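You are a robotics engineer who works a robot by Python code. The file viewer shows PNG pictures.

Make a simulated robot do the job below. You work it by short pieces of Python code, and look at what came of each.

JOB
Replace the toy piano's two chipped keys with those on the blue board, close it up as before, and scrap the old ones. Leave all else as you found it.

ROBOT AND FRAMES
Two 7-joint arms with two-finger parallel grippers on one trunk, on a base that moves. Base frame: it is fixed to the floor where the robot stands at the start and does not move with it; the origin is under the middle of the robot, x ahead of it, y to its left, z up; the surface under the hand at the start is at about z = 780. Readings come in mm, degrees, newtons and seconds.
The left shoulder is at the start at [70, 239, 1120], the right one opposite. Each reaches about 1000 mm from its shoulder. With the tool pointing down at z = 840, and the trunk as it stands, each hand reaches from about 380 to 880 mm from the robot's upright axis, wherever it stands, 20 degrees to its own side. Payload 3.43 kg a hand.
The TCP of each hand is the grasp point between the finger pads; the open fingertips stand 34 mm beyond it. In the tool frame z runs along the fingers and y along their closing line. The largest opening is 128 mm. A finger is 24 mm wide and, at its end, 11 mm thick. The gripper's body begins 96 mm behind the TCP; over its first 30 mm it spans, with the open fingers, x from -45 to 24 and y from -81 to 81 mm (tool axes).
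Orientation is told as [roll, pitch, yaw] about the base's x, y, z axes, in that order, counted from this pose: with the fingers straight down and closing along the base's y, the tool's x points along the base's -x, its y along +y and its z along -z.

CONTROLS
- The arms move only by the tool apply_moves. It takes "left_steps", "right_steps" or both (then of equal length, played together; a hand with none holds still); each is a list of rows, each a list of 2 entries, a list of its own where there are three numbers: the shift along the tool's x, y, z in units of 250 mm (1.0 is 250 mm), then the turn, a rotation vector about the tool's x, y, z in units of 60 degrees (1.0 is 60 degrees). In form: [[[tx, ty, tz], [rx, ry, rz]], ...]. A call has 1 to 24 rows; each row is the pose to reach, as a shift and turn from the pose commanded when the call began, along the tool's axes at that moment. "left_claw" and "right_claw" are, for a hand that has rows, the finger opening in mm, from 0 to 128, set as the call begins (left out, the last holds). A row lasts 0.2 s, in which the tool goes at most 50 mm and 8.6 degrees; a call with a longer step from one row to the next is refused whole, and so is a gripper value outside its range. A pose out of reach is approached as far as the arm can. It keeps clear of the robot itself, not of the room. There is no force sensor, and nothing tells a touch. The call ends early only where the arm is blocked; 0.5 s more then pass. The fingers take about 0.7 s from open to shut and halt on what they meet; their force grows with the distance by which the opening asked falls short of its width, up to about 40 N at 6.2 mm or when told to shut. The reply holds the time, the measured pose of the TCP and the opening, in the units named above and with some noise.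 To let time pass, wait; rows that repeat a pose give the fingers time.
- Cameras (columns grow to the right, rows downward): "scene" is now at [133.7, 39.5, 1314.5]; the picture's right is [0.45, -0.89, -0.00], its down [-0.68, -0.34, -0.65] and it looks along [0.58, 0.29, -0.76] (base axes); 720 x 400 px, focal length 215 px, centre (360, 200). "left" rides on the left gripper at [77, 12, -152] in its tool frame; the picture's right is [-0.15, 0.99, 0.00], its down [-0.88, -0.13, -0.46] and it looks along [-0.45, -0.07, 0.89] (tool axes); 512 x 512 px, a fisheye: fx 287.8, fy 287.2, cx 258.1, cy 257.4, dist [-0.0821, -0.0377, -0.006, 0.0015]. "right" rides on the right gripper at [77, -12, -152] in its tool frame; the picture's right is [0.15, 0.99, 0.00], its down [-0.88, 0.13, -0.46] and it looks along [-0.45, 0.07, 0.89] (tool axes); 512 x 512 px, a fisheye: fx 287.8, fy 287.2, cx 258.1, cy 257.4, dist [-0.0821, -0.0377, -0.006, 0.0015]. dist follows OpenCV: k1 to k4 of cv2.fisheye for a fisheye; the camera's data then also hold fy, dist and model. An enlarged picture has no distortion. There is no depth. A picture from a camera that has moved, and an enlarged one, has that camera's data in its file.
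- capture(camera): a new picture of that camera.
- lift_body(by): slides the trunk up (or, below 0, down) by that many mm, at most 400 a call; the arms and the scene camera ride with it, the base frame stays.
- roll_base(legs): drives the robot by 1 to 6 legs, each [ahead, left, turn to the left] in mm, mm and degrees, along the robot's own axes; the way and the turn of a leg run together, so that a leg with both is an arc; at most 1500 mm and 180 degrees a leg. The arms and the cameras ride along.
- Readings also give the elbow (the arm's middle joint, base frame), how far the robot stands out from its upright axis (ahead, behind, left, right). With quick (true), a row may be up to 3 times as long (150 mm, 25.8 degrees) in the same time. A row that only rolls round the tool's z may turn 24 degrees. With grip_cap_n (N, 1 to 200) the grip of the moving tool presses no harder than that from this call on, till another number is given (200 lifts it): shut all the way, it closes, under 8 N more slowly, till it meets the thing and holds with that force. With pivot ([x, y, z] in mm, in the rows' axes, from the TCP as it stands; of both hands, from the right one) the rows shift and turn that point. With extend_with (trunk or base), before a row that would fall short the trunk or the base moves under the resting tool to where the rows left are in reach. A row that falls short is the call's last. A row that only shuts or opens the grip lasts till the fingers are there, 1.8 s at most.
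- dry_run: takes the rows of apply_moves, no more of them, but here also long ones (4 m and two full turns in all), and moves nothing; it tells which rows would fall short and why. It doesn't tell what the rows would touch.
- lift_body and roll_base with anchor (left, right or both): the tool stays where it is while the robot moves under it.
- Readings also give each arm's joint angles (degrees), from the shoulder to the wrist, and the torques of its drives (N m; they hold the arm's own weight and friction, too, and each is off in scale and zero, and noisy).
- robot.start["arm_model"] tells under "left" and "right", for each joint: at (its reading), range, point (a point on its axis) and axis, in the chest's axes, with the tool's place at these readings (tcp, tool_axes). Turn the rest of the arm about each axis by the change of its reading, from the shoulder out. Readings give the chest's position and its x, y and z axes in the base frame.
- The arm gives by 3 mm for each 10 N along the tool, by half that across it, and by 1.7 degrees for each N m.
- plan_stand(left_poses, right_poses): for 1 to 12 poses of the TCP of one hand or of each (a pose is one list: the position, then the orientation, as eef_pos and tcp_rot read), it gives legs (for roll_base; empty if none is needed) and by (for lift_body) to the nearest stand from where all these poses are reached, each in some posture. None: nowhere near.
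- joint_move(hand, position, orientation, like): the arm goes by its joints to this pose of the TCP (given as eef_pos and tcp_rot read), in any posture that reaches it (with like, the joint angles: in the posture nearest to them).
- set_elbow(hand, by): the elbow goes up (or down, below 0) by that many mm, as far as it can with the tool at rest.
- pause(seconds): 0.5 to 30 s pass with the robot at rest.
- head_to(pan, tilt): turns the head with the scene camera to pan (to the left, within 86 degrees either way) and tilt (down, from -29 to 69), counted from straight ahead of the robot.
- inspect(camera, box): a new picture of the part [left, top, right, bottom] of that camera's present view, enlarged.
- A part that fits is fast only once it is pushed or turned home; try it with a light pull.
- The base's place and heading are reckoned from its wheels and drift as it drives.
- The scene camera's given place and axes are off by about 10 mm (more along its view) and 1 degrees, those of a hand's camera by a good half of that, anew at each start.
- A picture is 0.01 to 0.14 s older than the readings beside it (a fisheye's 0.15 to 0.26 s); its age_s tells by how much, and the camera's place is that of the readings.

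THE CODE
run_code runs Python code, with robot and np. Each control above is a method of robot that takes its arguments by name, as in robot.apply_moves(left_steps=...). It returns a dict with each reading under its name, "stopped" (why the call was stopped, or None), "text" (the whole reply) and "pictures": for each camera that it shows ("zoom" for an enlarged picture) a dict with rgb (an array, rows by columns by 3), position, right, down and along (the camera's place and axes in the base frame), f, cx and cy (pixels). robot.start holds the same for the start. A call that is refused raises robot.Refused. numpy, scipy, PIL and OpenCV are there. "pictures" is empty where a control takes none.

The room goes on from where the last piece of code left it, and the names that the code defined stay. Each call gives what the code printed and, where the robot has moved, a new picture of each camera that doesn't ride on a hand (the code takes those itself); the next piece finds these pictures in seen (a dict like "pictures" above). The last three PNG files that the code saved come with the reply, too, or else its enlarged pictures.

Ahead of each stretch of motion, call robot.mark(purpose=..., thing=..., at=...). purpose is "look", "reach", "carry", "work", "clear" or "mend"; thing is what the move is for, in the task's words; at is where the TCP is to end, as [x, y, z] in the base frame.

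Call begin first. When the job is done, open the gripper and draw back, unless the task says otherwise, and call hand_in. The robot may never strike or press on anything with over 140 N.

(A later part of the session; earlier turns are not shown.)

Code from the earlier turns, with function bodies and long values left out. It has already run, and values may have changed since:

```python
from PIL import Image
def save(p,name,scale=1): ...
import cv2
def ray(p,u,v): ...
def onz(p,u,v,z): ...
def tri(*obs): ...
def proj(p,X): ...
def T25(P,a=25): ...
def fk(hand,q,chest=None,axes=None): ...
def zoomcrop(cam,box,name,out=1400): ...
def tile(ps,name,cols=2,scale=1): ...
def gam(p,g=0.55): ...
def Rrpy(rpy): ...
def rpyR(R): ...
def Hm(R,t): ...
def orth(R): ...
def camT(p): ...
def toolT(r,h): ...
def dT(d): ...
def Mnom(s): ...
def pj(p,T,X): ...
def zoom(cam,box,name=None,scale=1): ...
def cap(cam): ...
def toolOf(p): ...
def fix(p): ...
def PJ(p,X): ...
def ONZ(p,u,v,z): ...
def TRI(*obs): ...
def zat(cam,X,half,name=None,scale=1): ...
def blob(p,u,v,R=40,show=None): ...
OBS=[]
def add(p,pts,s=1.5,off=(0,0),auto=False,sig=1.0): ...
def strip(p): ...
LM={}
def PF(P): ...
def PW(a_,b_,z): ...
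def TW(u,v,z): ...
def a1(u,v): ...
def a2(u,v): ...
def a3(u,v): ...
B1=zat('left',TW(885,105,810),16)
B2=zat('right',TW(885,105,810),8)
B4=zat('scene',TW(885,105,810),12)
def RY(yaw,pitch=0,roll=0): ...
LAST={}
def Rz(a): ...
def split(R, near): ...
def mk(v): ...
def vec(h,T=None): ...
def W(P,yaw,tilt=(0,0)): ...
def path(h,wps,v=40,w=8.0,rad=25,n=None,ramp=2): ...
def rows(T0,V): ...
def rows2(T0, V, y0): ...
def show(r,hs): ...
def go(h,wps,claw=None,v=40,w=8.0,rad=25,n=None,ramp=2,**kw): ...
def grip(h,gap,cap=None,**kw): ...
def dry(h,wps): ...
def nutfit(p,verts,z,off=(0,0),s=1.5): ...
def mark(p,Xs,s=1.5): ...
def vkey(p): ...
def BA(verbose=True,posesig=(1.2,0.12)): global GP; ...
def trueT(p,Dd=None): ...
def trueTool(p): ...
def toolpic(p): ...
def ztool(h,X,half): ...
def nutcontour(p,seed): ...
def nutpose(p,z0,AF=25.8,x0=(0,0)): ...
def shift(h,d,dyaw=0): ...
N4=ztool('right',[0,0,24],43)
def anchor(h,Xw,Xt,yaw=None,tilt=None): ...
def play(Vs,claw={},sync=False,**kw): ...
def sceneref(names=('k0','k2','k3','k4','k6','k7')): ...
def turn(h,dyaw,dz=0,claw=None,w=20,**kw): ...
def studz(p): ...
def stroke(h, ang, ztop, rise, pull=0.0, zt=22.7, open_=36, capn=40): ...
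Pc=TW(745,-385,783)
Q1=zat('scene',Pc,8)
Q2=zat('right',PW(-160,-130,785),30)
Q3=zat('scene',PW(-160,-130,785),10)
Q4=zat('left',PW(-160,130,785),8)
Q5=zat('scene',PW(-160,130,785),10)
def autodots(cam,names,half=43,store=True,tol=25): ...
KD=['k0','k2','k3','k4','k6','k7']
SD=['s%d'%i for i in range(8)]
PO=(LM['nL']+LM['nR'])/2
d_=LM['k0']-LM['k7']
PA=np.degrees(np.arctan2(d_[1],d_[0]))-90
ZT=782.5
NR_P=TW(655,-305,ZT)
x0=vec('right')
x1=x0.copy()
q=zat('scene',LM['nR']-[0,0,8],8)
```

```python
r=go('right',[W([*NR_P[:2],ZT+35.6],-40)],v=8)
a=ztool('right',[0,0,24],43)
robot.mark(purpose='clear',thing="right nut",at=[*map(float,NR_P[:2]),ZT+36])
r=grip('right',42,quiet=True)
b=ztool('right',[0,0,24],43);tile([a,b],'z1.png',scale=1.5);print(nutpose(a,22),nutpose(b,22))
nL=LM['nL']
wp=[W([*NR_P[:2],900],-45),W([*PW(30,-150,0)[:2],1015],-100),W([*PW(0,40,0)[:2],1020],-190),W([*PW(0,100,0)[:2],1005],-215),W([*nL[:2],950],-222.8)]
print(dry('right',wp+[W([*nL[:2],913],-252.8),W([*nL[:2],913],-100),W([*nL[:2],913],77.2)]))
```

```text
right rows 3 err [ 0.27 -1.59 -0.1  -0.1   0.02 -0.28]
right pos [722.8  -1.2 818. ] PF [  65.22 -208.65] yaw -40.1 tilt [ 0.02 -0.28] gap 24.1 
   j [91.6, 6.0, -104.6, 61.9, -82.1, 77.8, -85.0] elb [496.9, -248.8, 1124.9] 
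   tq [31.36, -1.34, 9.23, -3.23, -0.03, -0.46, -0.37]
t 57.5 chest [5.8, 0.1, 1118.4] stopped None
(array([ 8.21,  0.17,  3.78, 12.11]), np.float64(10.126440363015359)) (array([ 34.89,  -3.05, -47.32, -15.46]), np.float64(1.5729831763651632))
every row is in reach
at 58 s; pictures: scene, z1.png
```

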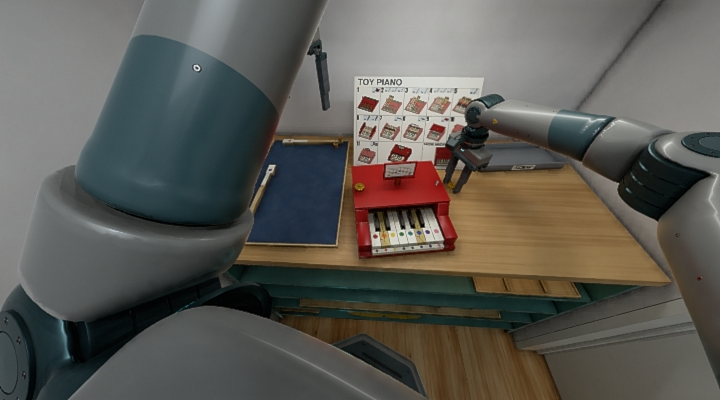

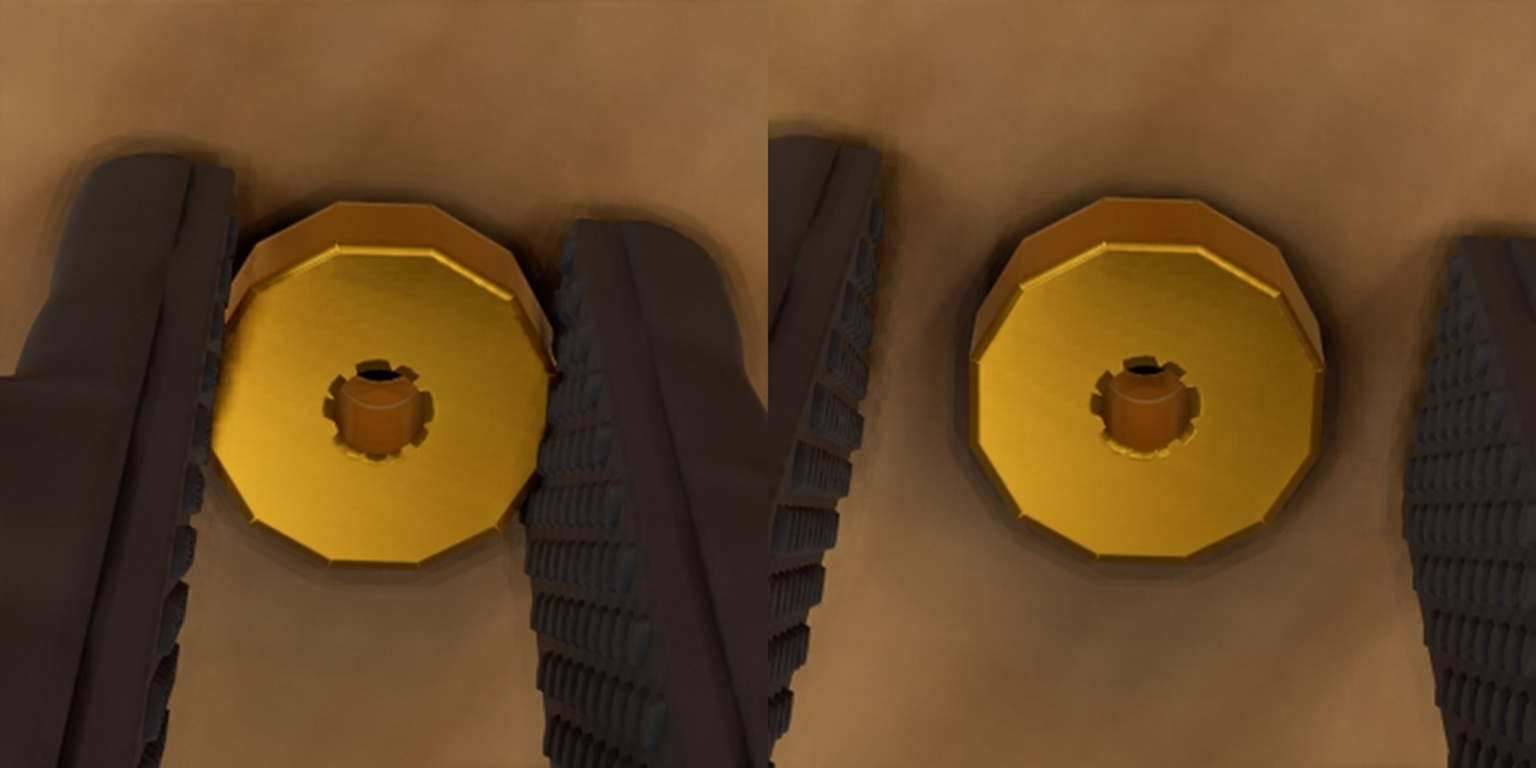

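```python
NRV=vec('right').copy()
robot.mark(purpose='reach',thing="left nut of the piano's lid",at=[*map(float,nL[:2]),914])
r=go('right',wp,v=45,w=12,rad=30,quick=True)
N3=ztool('right',[0,0,59],43);xx=nutpose(N3,59);print(xx);save(N3,'z1.png',1.5);print(r['text'])
```

```text
right rows 19 err [-0.36 -2.92  0.7   0.4  -0.13 -0.29]
right pos [496.5 232.8 950.7] PF [ -1.81 109.91] yaw -222.4 tilt [-0.13 -0.29] gap 42.1 
   j [120.8, -18.7, -116.0, 78.7, -50.9, 65.3, 123.9] elb [418.6, -76.3, 1314.2] 
   tq [22.63, 7.38, 7.96, -6.77, -0.08, -0.41, -0.34]
t 62.5 chest [4.5, 1.9, 1121.3] stopped None
(array([ 7.66, -2.43, 27.35, -5.7 ]), np.float64(2.6181312074777097))
t: 62.5
left_eef_pos: [591.9, 452.6, 1070.9]
left_tcp_rot: [-0.1, 0.3, 0.1]
left_finger_gap: 128.0
left_joint angles: [133.6, -10.2, 126.3, 90.2, -135.8, -70.5, -57.4]
left_joint torques: [24.44, -0.73, -7.92, -5.18, -0.15, 0.06, -0.38]
left_elbow: [392.3, 190.7, 1398.8]
right_eef_pos: [496.5, 232.8, 950.7]
right_tcp_rot: [-0.1, 0.3, 137.6]
right_finger_gap: 42.1
right_joint angles: [120.8, -18.7, -116.0, 78.7, -50.9, 65.3, 123.9]
right_joint torques: [22.63, 7.38, 7.96, -6.77, -0.08, -0.41, -0.34]
right_elbow: [418.6, -76.3, 1314.2]
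right joints allow a turn about the tool's z of: [30.0, -300.0]
trunk travel left (down, up): [-600.0, 340.0]
robot x, y, heading: [0.8, 3.0, -0.1]
stands out: [647.0, 299.0, 534.0, 314.0]
chest position: [4.5, 1.9, 1121.3]
chest axes: [[1.0, 0.0, -0.0042], [0.0, 1.0, -0.0016], [0.0042, 0.0016, 1.0]]
head pan, tilt: [26.9, 49.5]
at 63 s; pictures: scene, z1.png
```

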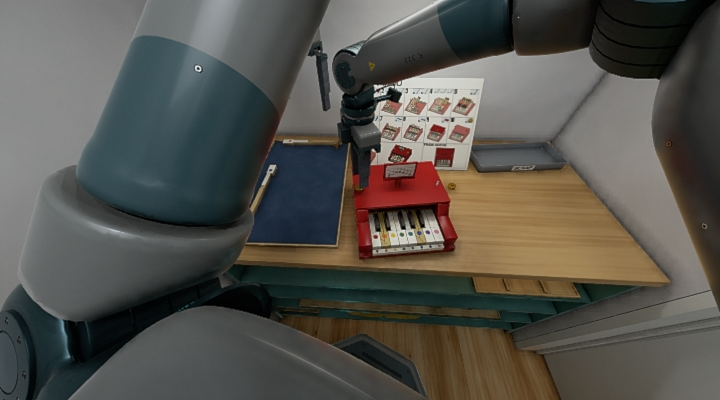

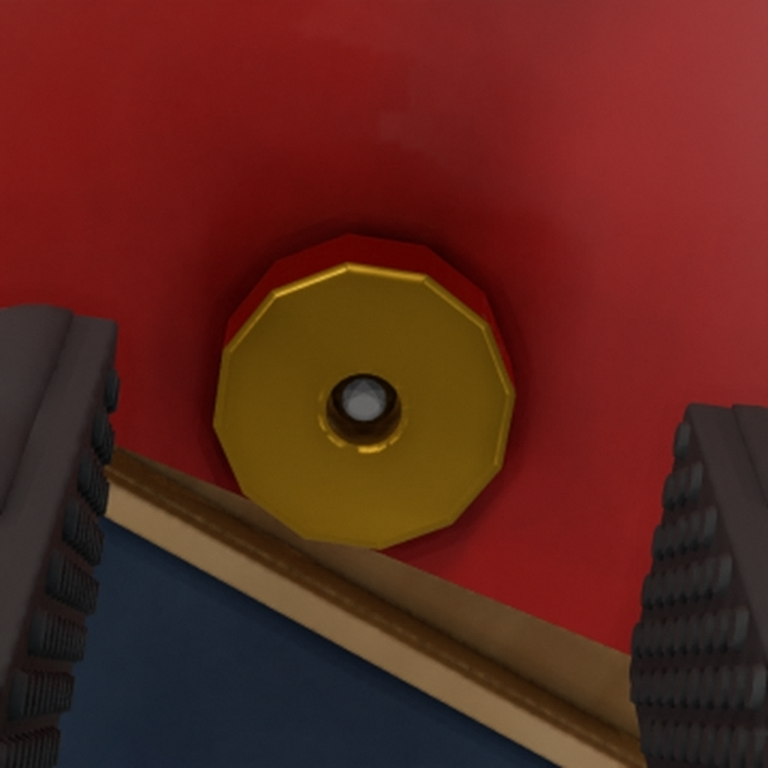

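```python
def nutcontour(p,seed):
    im=cv2.GaussianBlur(p['rgb'].astype(np.float32),(0,0),0.8);R_,G_,B_=im[...,0],im[...,1],im[...,2]
    m=((G_>0.66*R_)&((B_<0.33*G_)|((R_>225)&(B_<0.75*G_)))&(R_>50)).astype(np.uint8)
    m=cv2.morphologyEx(m,cv2.MORPH_OPEN,np.ones((3,3)));cs,_=cv2.findContours(m,cv2.RETR_EXTERNAL,cv2.CHAIN_APPROX_NONE)
    cs=[c for c in cs if cv2.contourArea(c)>1500];c=max(cs,key=lambda c:cv2.pointPolygonTest(c,tuple(map(float,seed)),True));return c[:,0,:]+0.5
print(nutpose(N4,24),nutpose(b,22))
xx,_=nutpose(N3,59);print(xx,_)
q=toolpic(N3);print(nutfit.__name__, onz(q,364/1.5,410/1.5,59.5))
```

```text
(array([-2.63,  1.53, 31.49,  0.89]), np.float64(0.09068052076004918)) (array([-5.5 ,  0.21, 33.3 , -6.91]), np.float64(0.10675852873520064))
[-2.97 -1.37 63.07  0.38] 0.04799040008281885
nutfit [-1.61 -1.49 59.5 ]
at 63 s; pictures: none, as the robot has not moved
```

```python
def nutverts(p,verts,s=1.5,off=(0,0),R=13.42):
    q=toolpic(p)
    def circ(z):
        P=np.array([onz(q,(u-off[0])/s,(v-off[1])/s,z)[:2] for u,v in verts]);A=np.c_[2*P,np.ones(len(P))];c=np.linalg.lstsq(A,(P**2).sum(1),rcond=None)[0]
        return c[:2],np.sqrt(c[2]+c[0]**2+c[1]**2)
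    z=q['position'][2]+(30-q['position'][2])*R/circ(30)[1];return np.r_[circ(z)[0],z]
print(nutverts(N4,[(377,216),(475,230),(546,288),(579,372),(563,456),(503,519),(416,549),(327,536),(255,485),(219,405),(231,320),(289,250)]))
xx=nutverts(N3,[(347,262),(428,275),(489,322),(515,394),(503,470),(455,526),(381,550),(303,538),(240,491),(213,421),(222,346),(271,289)]);print(xx)
anchor('right',nL,onz(toolpic(N3),364/1.5,410/1.5,59.5))
r=go('right',[W([*nL[:2],nL[2]+40],-245),W([*nL[:2],nL[2]+23],-250)],v=15,rad=8)
N4=ztool('right',[0,0,24],43);save(N4,'z1.png',1.5);print(nutpose(N4,24),studz(N4))
```

```text
[-0.18  1.14 25.27]
[-1.43 -1.51 58.96]
anchor shift [ 0.17 -2.18  0.63]
right rows 6 err [-1.56  0.88 -2.13  0.1  -0.25 -0.2 ]
right pos [495.3 236.6 912. ] PF [ -0.8  113.76] yaw -249.9 tilt [-0.25 -0.2 ] gap 42.1 
   j [118.9, -20.6, -119.5, 78.9, -51.1, 61.2, 151.6] elb [417.2, -61.4, 1294.3] 
   tq [22.44, 7.09, 7.91, -6.79, 0.12, -0.25, -0.35]
t 64.3 chest [4.5, 1.9, 1120.8] stopped None
(array([ 0.97,  0.05, 24.41,  3.39]), np.float64(0.11996606027105727)) (array([ 0.  ,  0.22, 29.37]), np.int32(904))
at 64 s; pictures: scene, z1.png
```

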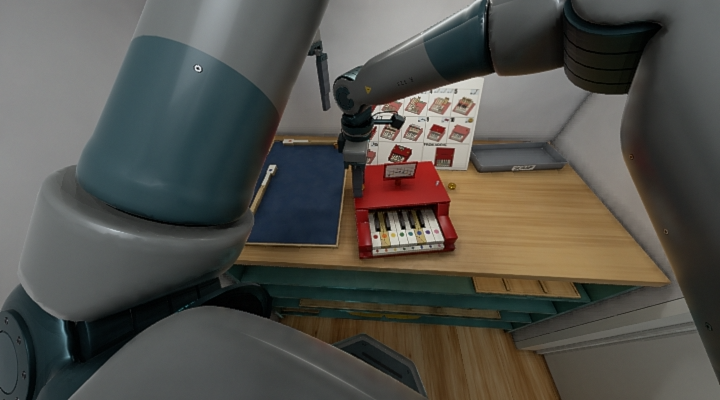

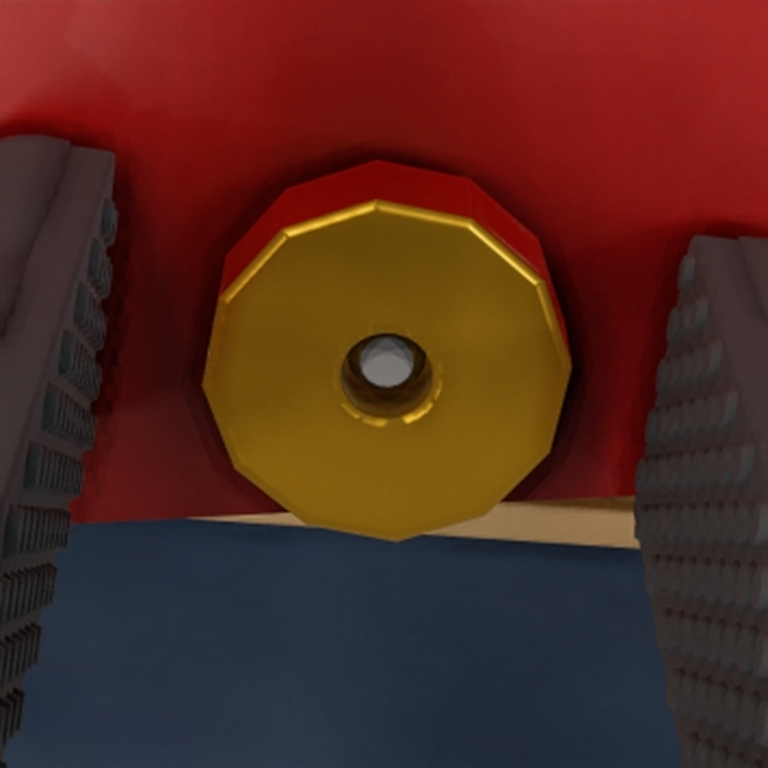

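```python
anchor('right',nL,[0.7,0.1,23.3])
robot.mark(purpose='work',thing="unscrew the left nut",at=[*map(float,nL[:2]),919])
r=play({'right':W([*nL[:2],nL[2]+23],-250)[None]},{'right':0},grip_cap_n=40,quiet=True);print(r['right_finger_gap'])
r=turn('right',320,dz=0.9,w=22)
print(sceneref().T);done=320.
if not r['stopped'] and np.abs(sceneref()).max()<1.2:
  for k in range(3):
    p,p2=stroke('right',320,nL[2]+done/360,0.9,0.5 if k<2 else 2.0,zt=23.0)
    done+=320
    e=LAST['right_eef_pos'][2]-vec('right')[2];sr=sceneref();print('turns',done/360,'lag',e,'piano',sr.mean(0))
    if np.abs(sr).max()>1.2 or LAST['stopped']: break
tile([p,p2],'z1.png',scale=1.5)
```

```text
anchor shift [-0.15  0.69  0.3 ]
25.1
right rows 17 err [-2.06  0.68 -2.73  0.4   0.25 -0.19]
right pos [494.8 236.4 912.3] PF [ -1.33 113.86] yaw 70.4 tilt [ 0.25 -0.19] gap 25.0 
   j [96.8, -14.1, -93.3, 79.3, -83.0, 86.1, -157.4] elb [476.4, -105.3, 1170.1] 
   tq [24.44, 0.34, 10.07, -2.31, 0.55, 0.67, -0.45]
t 69.0 chest [5.9, 2.1, 1122.0] stopped None
[[ 0.02 -0.04 -0.04 -0.06 -0.05 -0.07]
 [-0.11  0.01 -0.03 -0.04  0.06  0.07]]
gap 24.0 24.0 stud (array([ 0.  , -0.05, 26.38]), np.int32(704)) (array([ 0.  , -0.03, 27.77]), np.int32(862)) z [496.2, 236.2, 913.8] cmd [496.86 235.72 916.42  70.  ] tq [25.06, -1.0, 11.78, -2.17, 0.57, -0.15, -0.44] j [96.4, -14.1, -92.4, 79.1, -83.5, 87.2, -157.3] None 77.6
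turns 1.7777777777777777 lag -2.6168869482711443 piano [-0.09  0.06]
gap 24.1 24.1 stud (array([ 0.  , -0.08, 26.04]), np.int32(545)) (array([ 0. , -0. , 27.7]), np.int32(700)) z [495.8, 235.9, 915.1] cmd [496.86 235.72 917.31  70.  ] tq [27.21, 0.1, 11.83, -3.02, -0.36, -0.91, -0.46] j [96.6, -14.1, -92.3, 79.2, -83.4, 87.3, -157.2] None 86.3
turns 2.6666666666666665 lag -2.2057758371599903 piano [-0.09  0.09]
gap 24.2 24.2 stud (array([ 0.  , -0.12, 26.61]), np.int32(292)) (array([ 0.  ,  0.14, 29.26]), np.int32(487)) z [495.5, 235.4, 916.5] cmd [496.86 235.72 919.69  70.  ] tq [27.22, -0.04, 13.03, -2.09, 0.35, -0.63, -0.44] j [96.2, -13.9, -92.0, 79.4, -83.9, 87.5, -156.7] None 94.9
turns 3.5555555555555554 lag -3.1946647260488135 piano [0.03 0.09]
at 95 s; pictures: scene, z1.png
```

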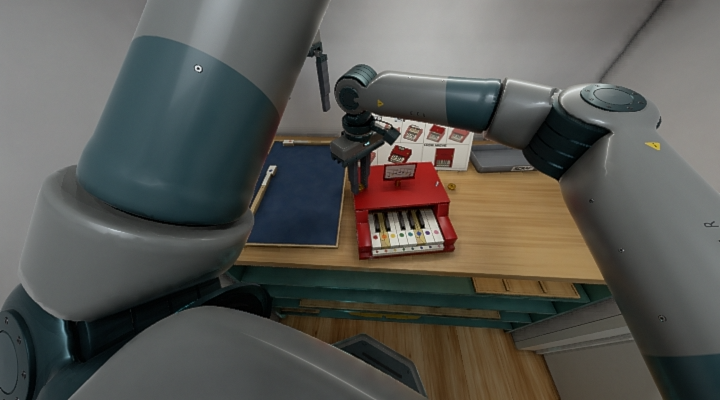

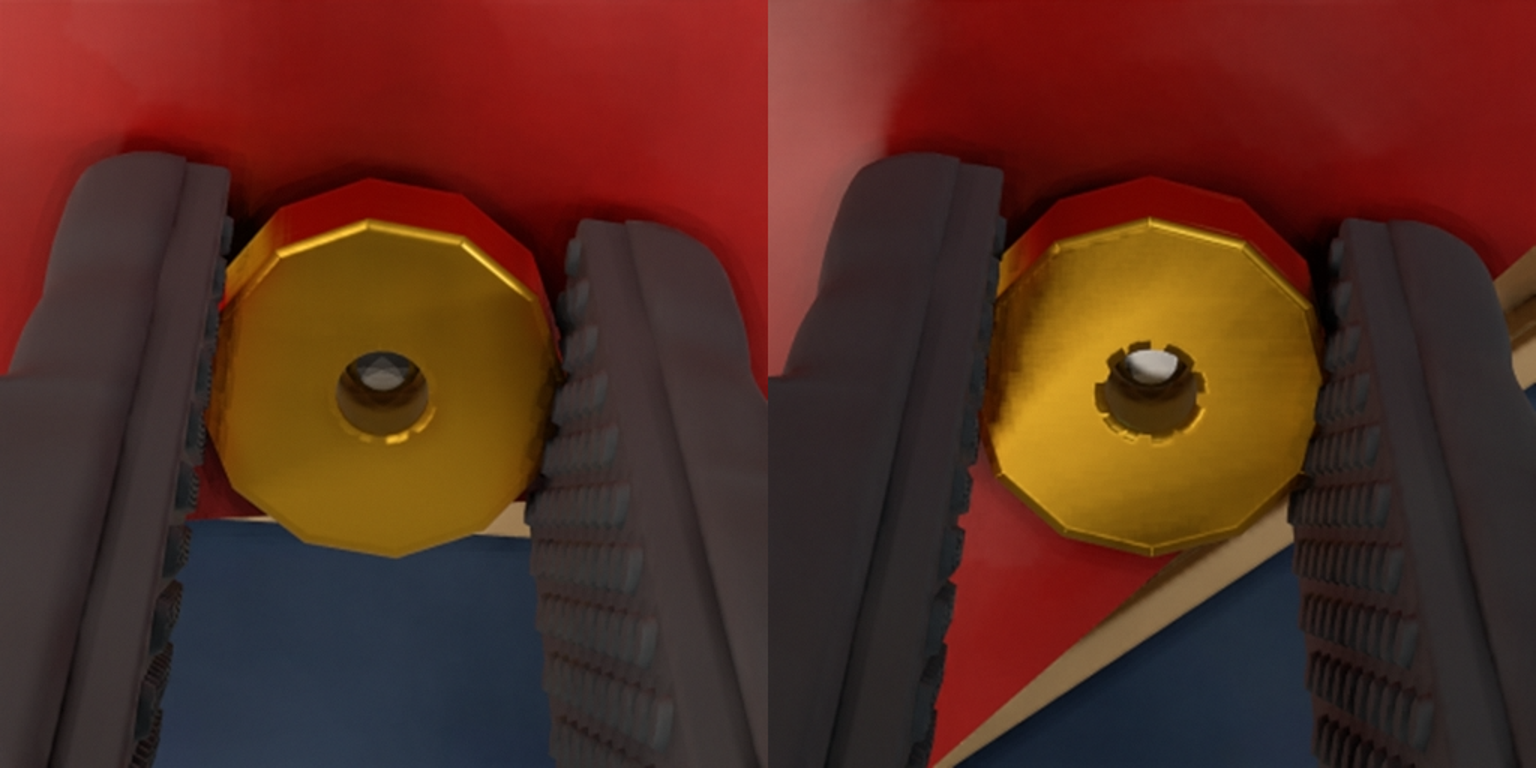

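```python
p,p2=stroke('right',320,nL[2]+done/360,0.9,3.0,zt=23.0);done+=320
print(LAST['right_eef_pos'][2]-vec('right')[2],sceneref().mean(0))
tile([p,p2],'z1.png',scale=1.5)
q=zat('scene',nL,11);Image.fromarray(mark(q,[nL,nL+[0,0,-14.3]],2)).save('z2.png')
```

```text
gap 24.7 24.0 stud (array([ 0. , -0.1, 28.5]), np.int32(2)) None z [495.0, 236.0, 918.9] cmd [496.86 235.72 921.58  70.  ] tq [24.73, 0.88, 10.88, -2.25, 0.18, -0.3, -0.47] j [96.3, -14.1, -91.4, 79.0, -83.7, 88.3, -157.2] None 103.8
-2.6835536149377504 [0.08 0.14]
at 104 s; pictures: scene, z1.png, z2.png
```

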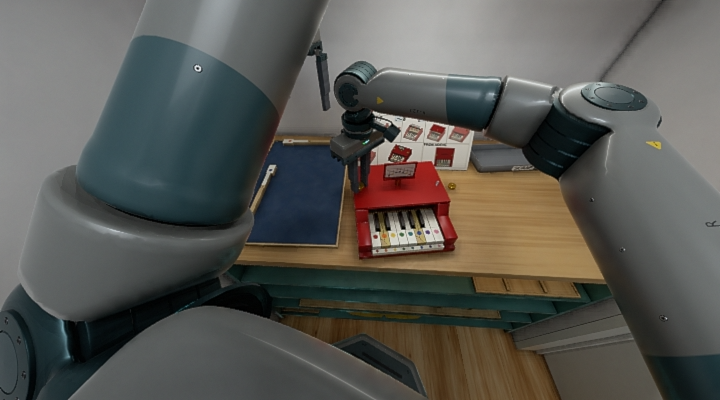

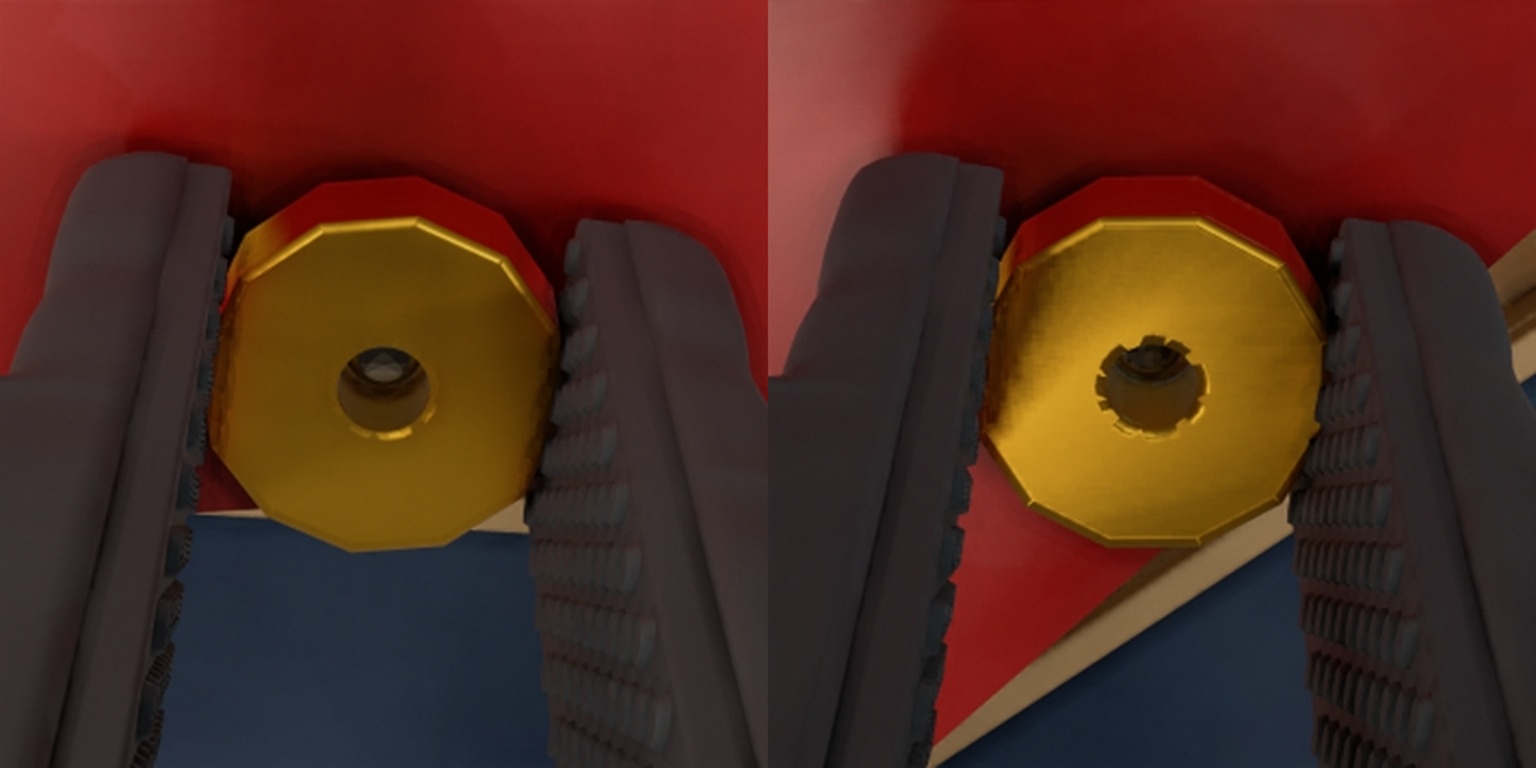

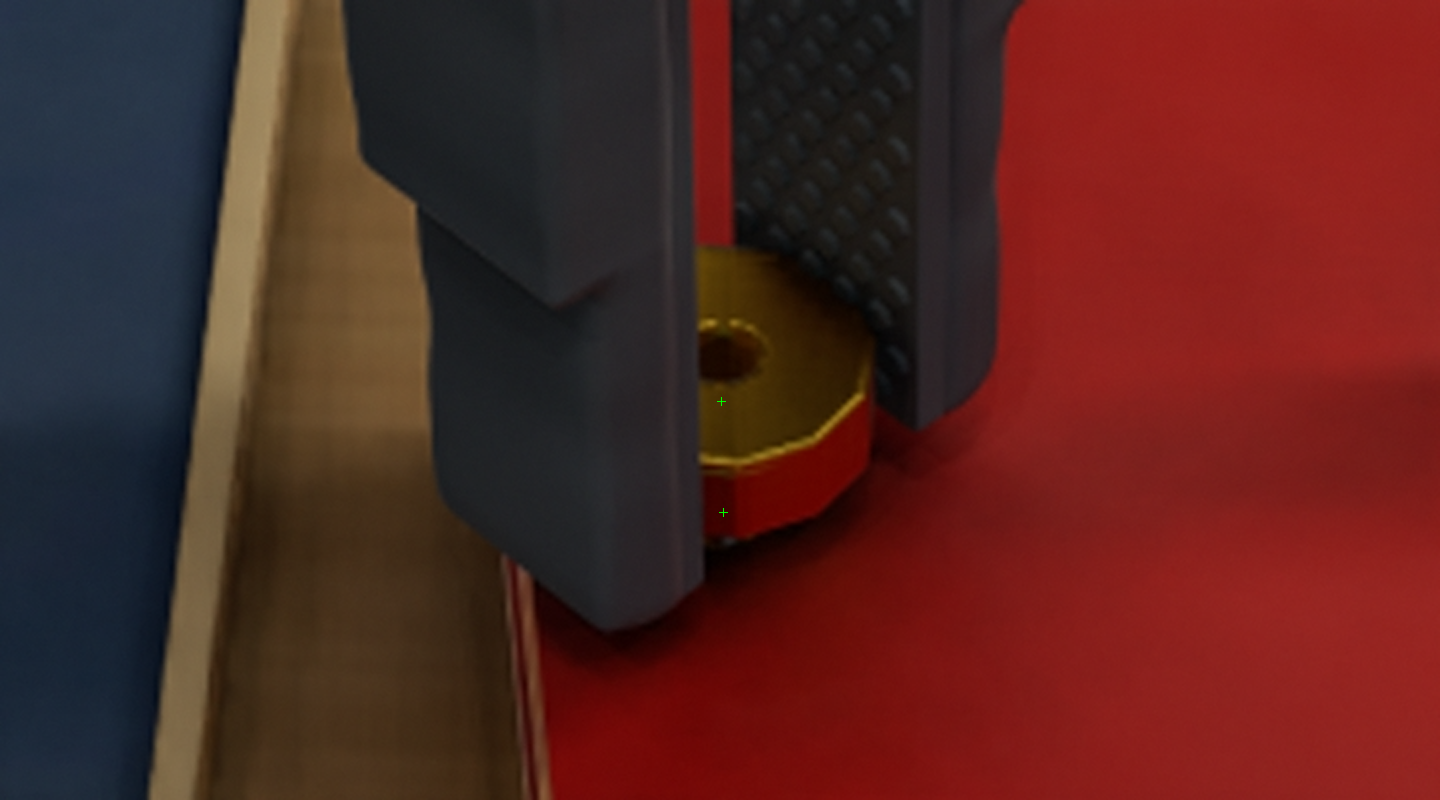

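```python
X,e=TRI((B4,1057/2,462/2),(B1,243/1.5,517/1.5));print(T25(X),e)
X,e=TRI((B4,896/2,564/2),(B1,273/1.5,374/1.5));print('key tail bottom',T25(X),e)
X,e=TRI((B4,885/2,465/2),(B1,278/1.5,416/1.5));print('key tail top',T25(X),e)
X,e=TRI((B4,833/2,318/2),(B1,311/1.5,468/1.5),(B2,(1097-768)/1.5,440/1.5));print('ham top',T25(X),e)
X,e=TRI((B4,733/2,318/2),(B1,379/1.5,433/1.5),(B2,(1166-768)/1.5,428/1.5));print('ham top',T25(X),e)
NL_P=TW(570,115,786)
print(NL_P,dry('right',[W([*nL[:2],950],70),W([*NL_P[:2],940],20),W([*NL_P[:2],823],-20)]))
```

```text
[906.73  65.03 789.16] [0.2, 0.2]
key tail bottom [885.16  84.76 788.21] [0.1, 0.1]
key tail top [885.01  85.02 803.49] [0.1, 0.1]
ham top [885.4   89.97 825.03] [0.1, 0.1, 0.2]
ham top [885.72 102.78 825.05] [0.3, 0.1, 0.4]
[467.99 345.12 786.  ] right hand would fall short: row 2, 3 (row 2: joint 2 at its end (1 is at the shoulder); short by 48.0 mm and 21.0 degrees; no clear posture reaches the last pose from here; it does with the base 71.0 mm ahead and 71.0 to the left; it does with the tool turned by [14.0, 6.0, 0.0] degrees about the base axes; with extend_with the robot looks for a place from which the rows are in reach)
at 104 s; pictures: scene
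```

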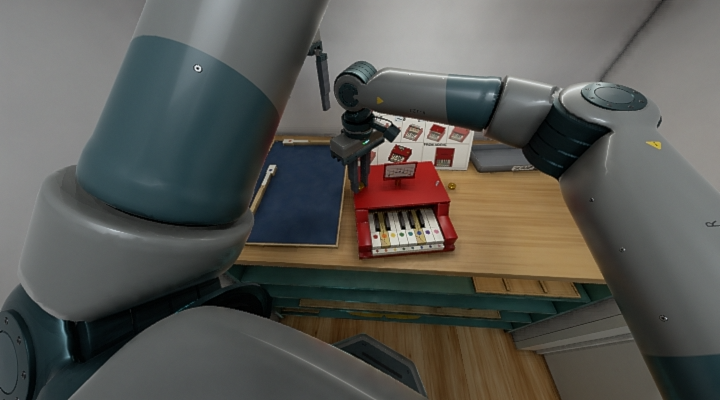

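```python
NL_P=TW(590,-312,ZT)
robot.mark(purpose='carry',thing="left nut to the table",at=[*map(float,NL_P[:2]),ZT+36])
x1=vec('right');x1[2]=950
wp=[x1,W(PW(-45,60,958),45),W(PW(-45,-110,955),0),W([*NL_P[:2],930],-30),W([*NL_P[:2],ZT+50],-40),W([*NL_P[:2],ZT+36.3],-40)]
print(dry('right',wp))
r=go('right',wp,v=34,rad=20,ramp=3)
a=ztool('right',[0,0,24],43)
robot.mark(purpose='clear',thing="left nut",at=[*map(float,NL_P[:2]),ZT+36])
r=grip('right',42,quiet=True);NLV=vec('right').copy()
b2=ztool('right',[0,0,24],43);tile([a,b2],'z1.png',scale=1.5);print(nutpose(b2,22))
q=zoomcrop('scene',[345,150,465,217],'z2.png')
```

```text
every row is in reach
right rows 19 err [ 0.42  0.92 -2.9   0.3   0.17 -0.27]
right pos [667.  -32.5 815.9] PF [   1.32 -205.44] yaw -39.7 tilt [ 0.17 -0.27] gap 24.0 
   j [90.9, 15.0, -102.2, 80.5, -87.6, 78.1, -75.1] elb [491.2, -319.9, 1123.4] 
   tq [29.67, -1.67, 11.12, -2.56, 0.08, -0.42, -0.39]
t 108.7 chest [6.0, 0.2, 1121.1] stopped None
(array([-1.01,  0.11, 27.62, -9.17]), np.float64(0.06821990033050973))
at 109 s; pictures: scene, z1.png, z2.png
```

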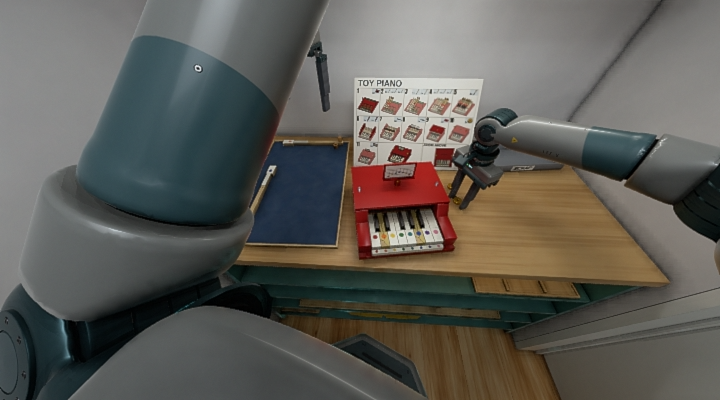

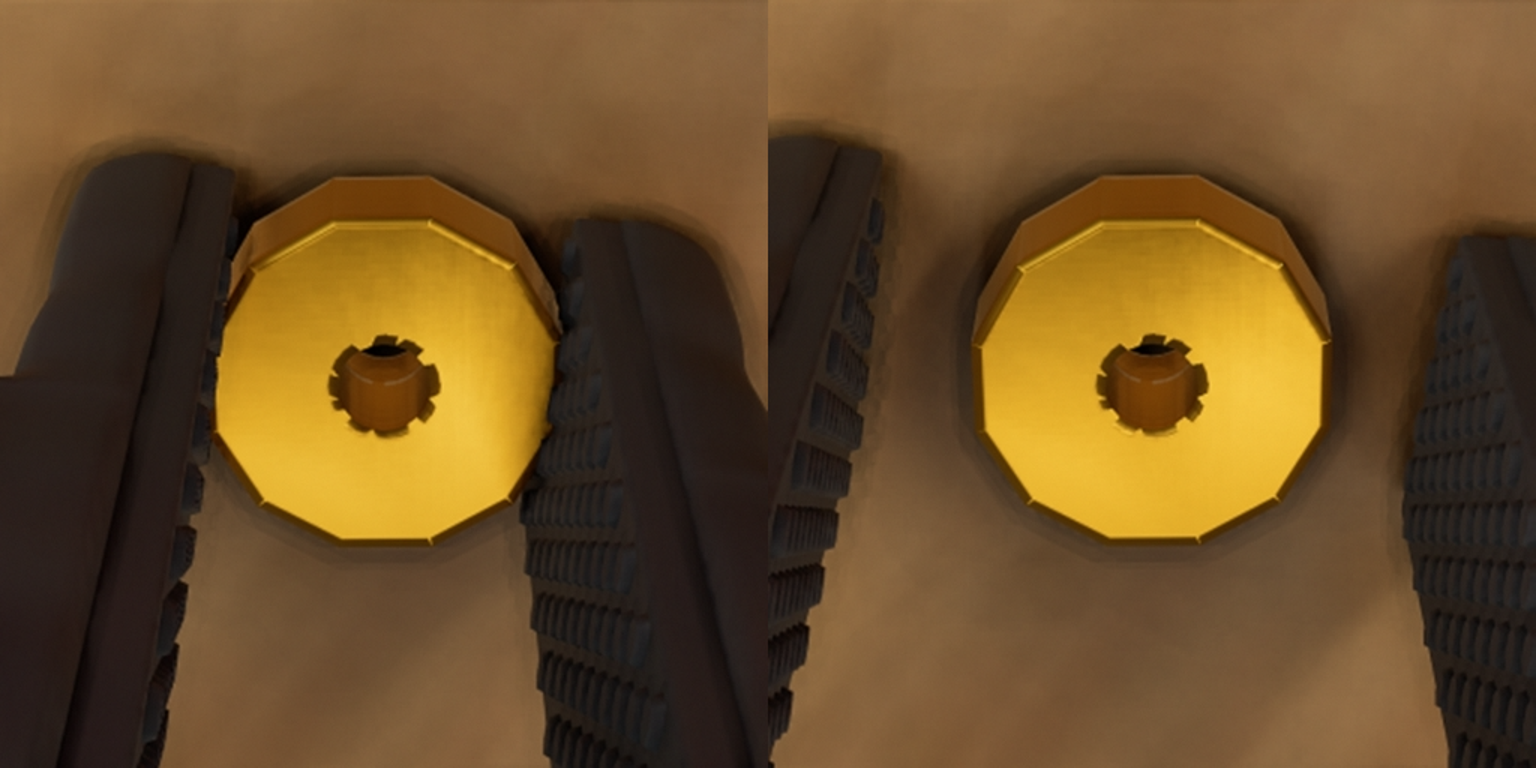

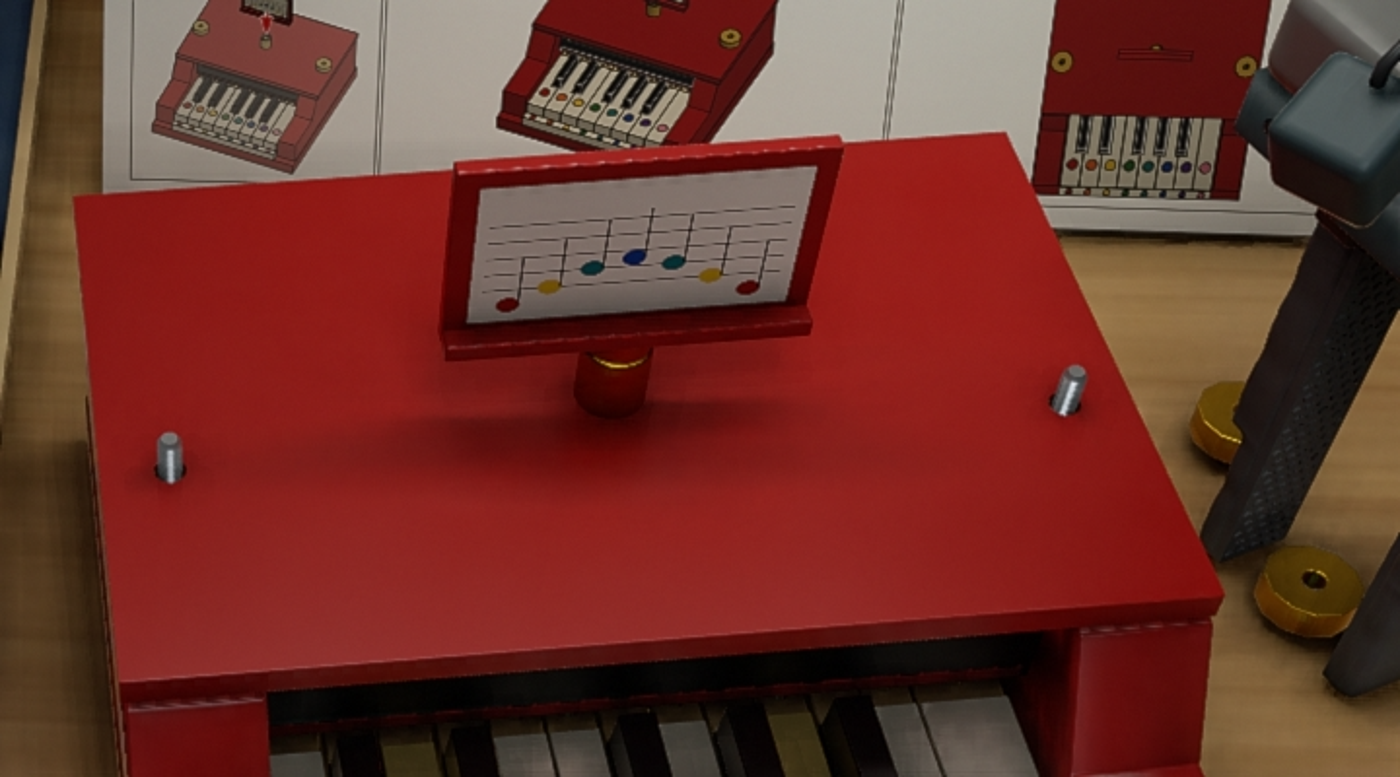

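```python
for n in ('stFL','stBL','stFR','stBR'): print(n,PF(LM[n]))
YL=PA-90
robot.mark(purpose='reach',thing="piano's lid, by its socket",at=[*map(float,PW(14.7,0,0)[:2]),913])
x1=vec('right');x1[2]=900
r=go('right',[x1,W(PW(12,-170,965),YL+3),W(PW(14.7,-70,960),YL),W(PW(14.7,0,935),YL)],v=36,rad=30,ramp=3)
_=autodots('right',KD,half=30)
N3=ztool('right',[0,0,45],60);N4=zat('right',LM['nL']-[0,0,5],25);N5=zat('right',LM['lBL'],25);N6=zat('right',PW(-64.5,129.3,876.3),25);tile([gam(N3),N4,N5,N6],'z1.png',scale=1.5);save(cap('right'),'z2.png',2)
```

```text
stFL [ 13.09  44.73 954.37]
stBL [ 16.88  44.38 954.44]
stFR [ 12.71 -44.46 953.99]
stBR [ 17.05 -44.53 954.16]
right rows 12 err [-0.88  1.26 -0.7   0.24  0.16 -0.25]
right pos [568.1 149.8 934.3] PF [14.63  1.53] yaw -57.6 tilt [ 0.16 -0.25] gap 42.3 
   j [101.1, -3.4, -96.9, 80.7, -78.2, 84.2, -39.6] elb [485.5, -182.0, 1199.7] 
   tq [27.11, 0.83, 10.97, -3.69, 0.02, -0.44, -0.34]
t 112.2 chest [5.3, 1.2, 1120.1] stopped None
k0 [-13.1 -18.3] 2.42;
at 112 s; pictures: scene, z1.png, z2.png
```

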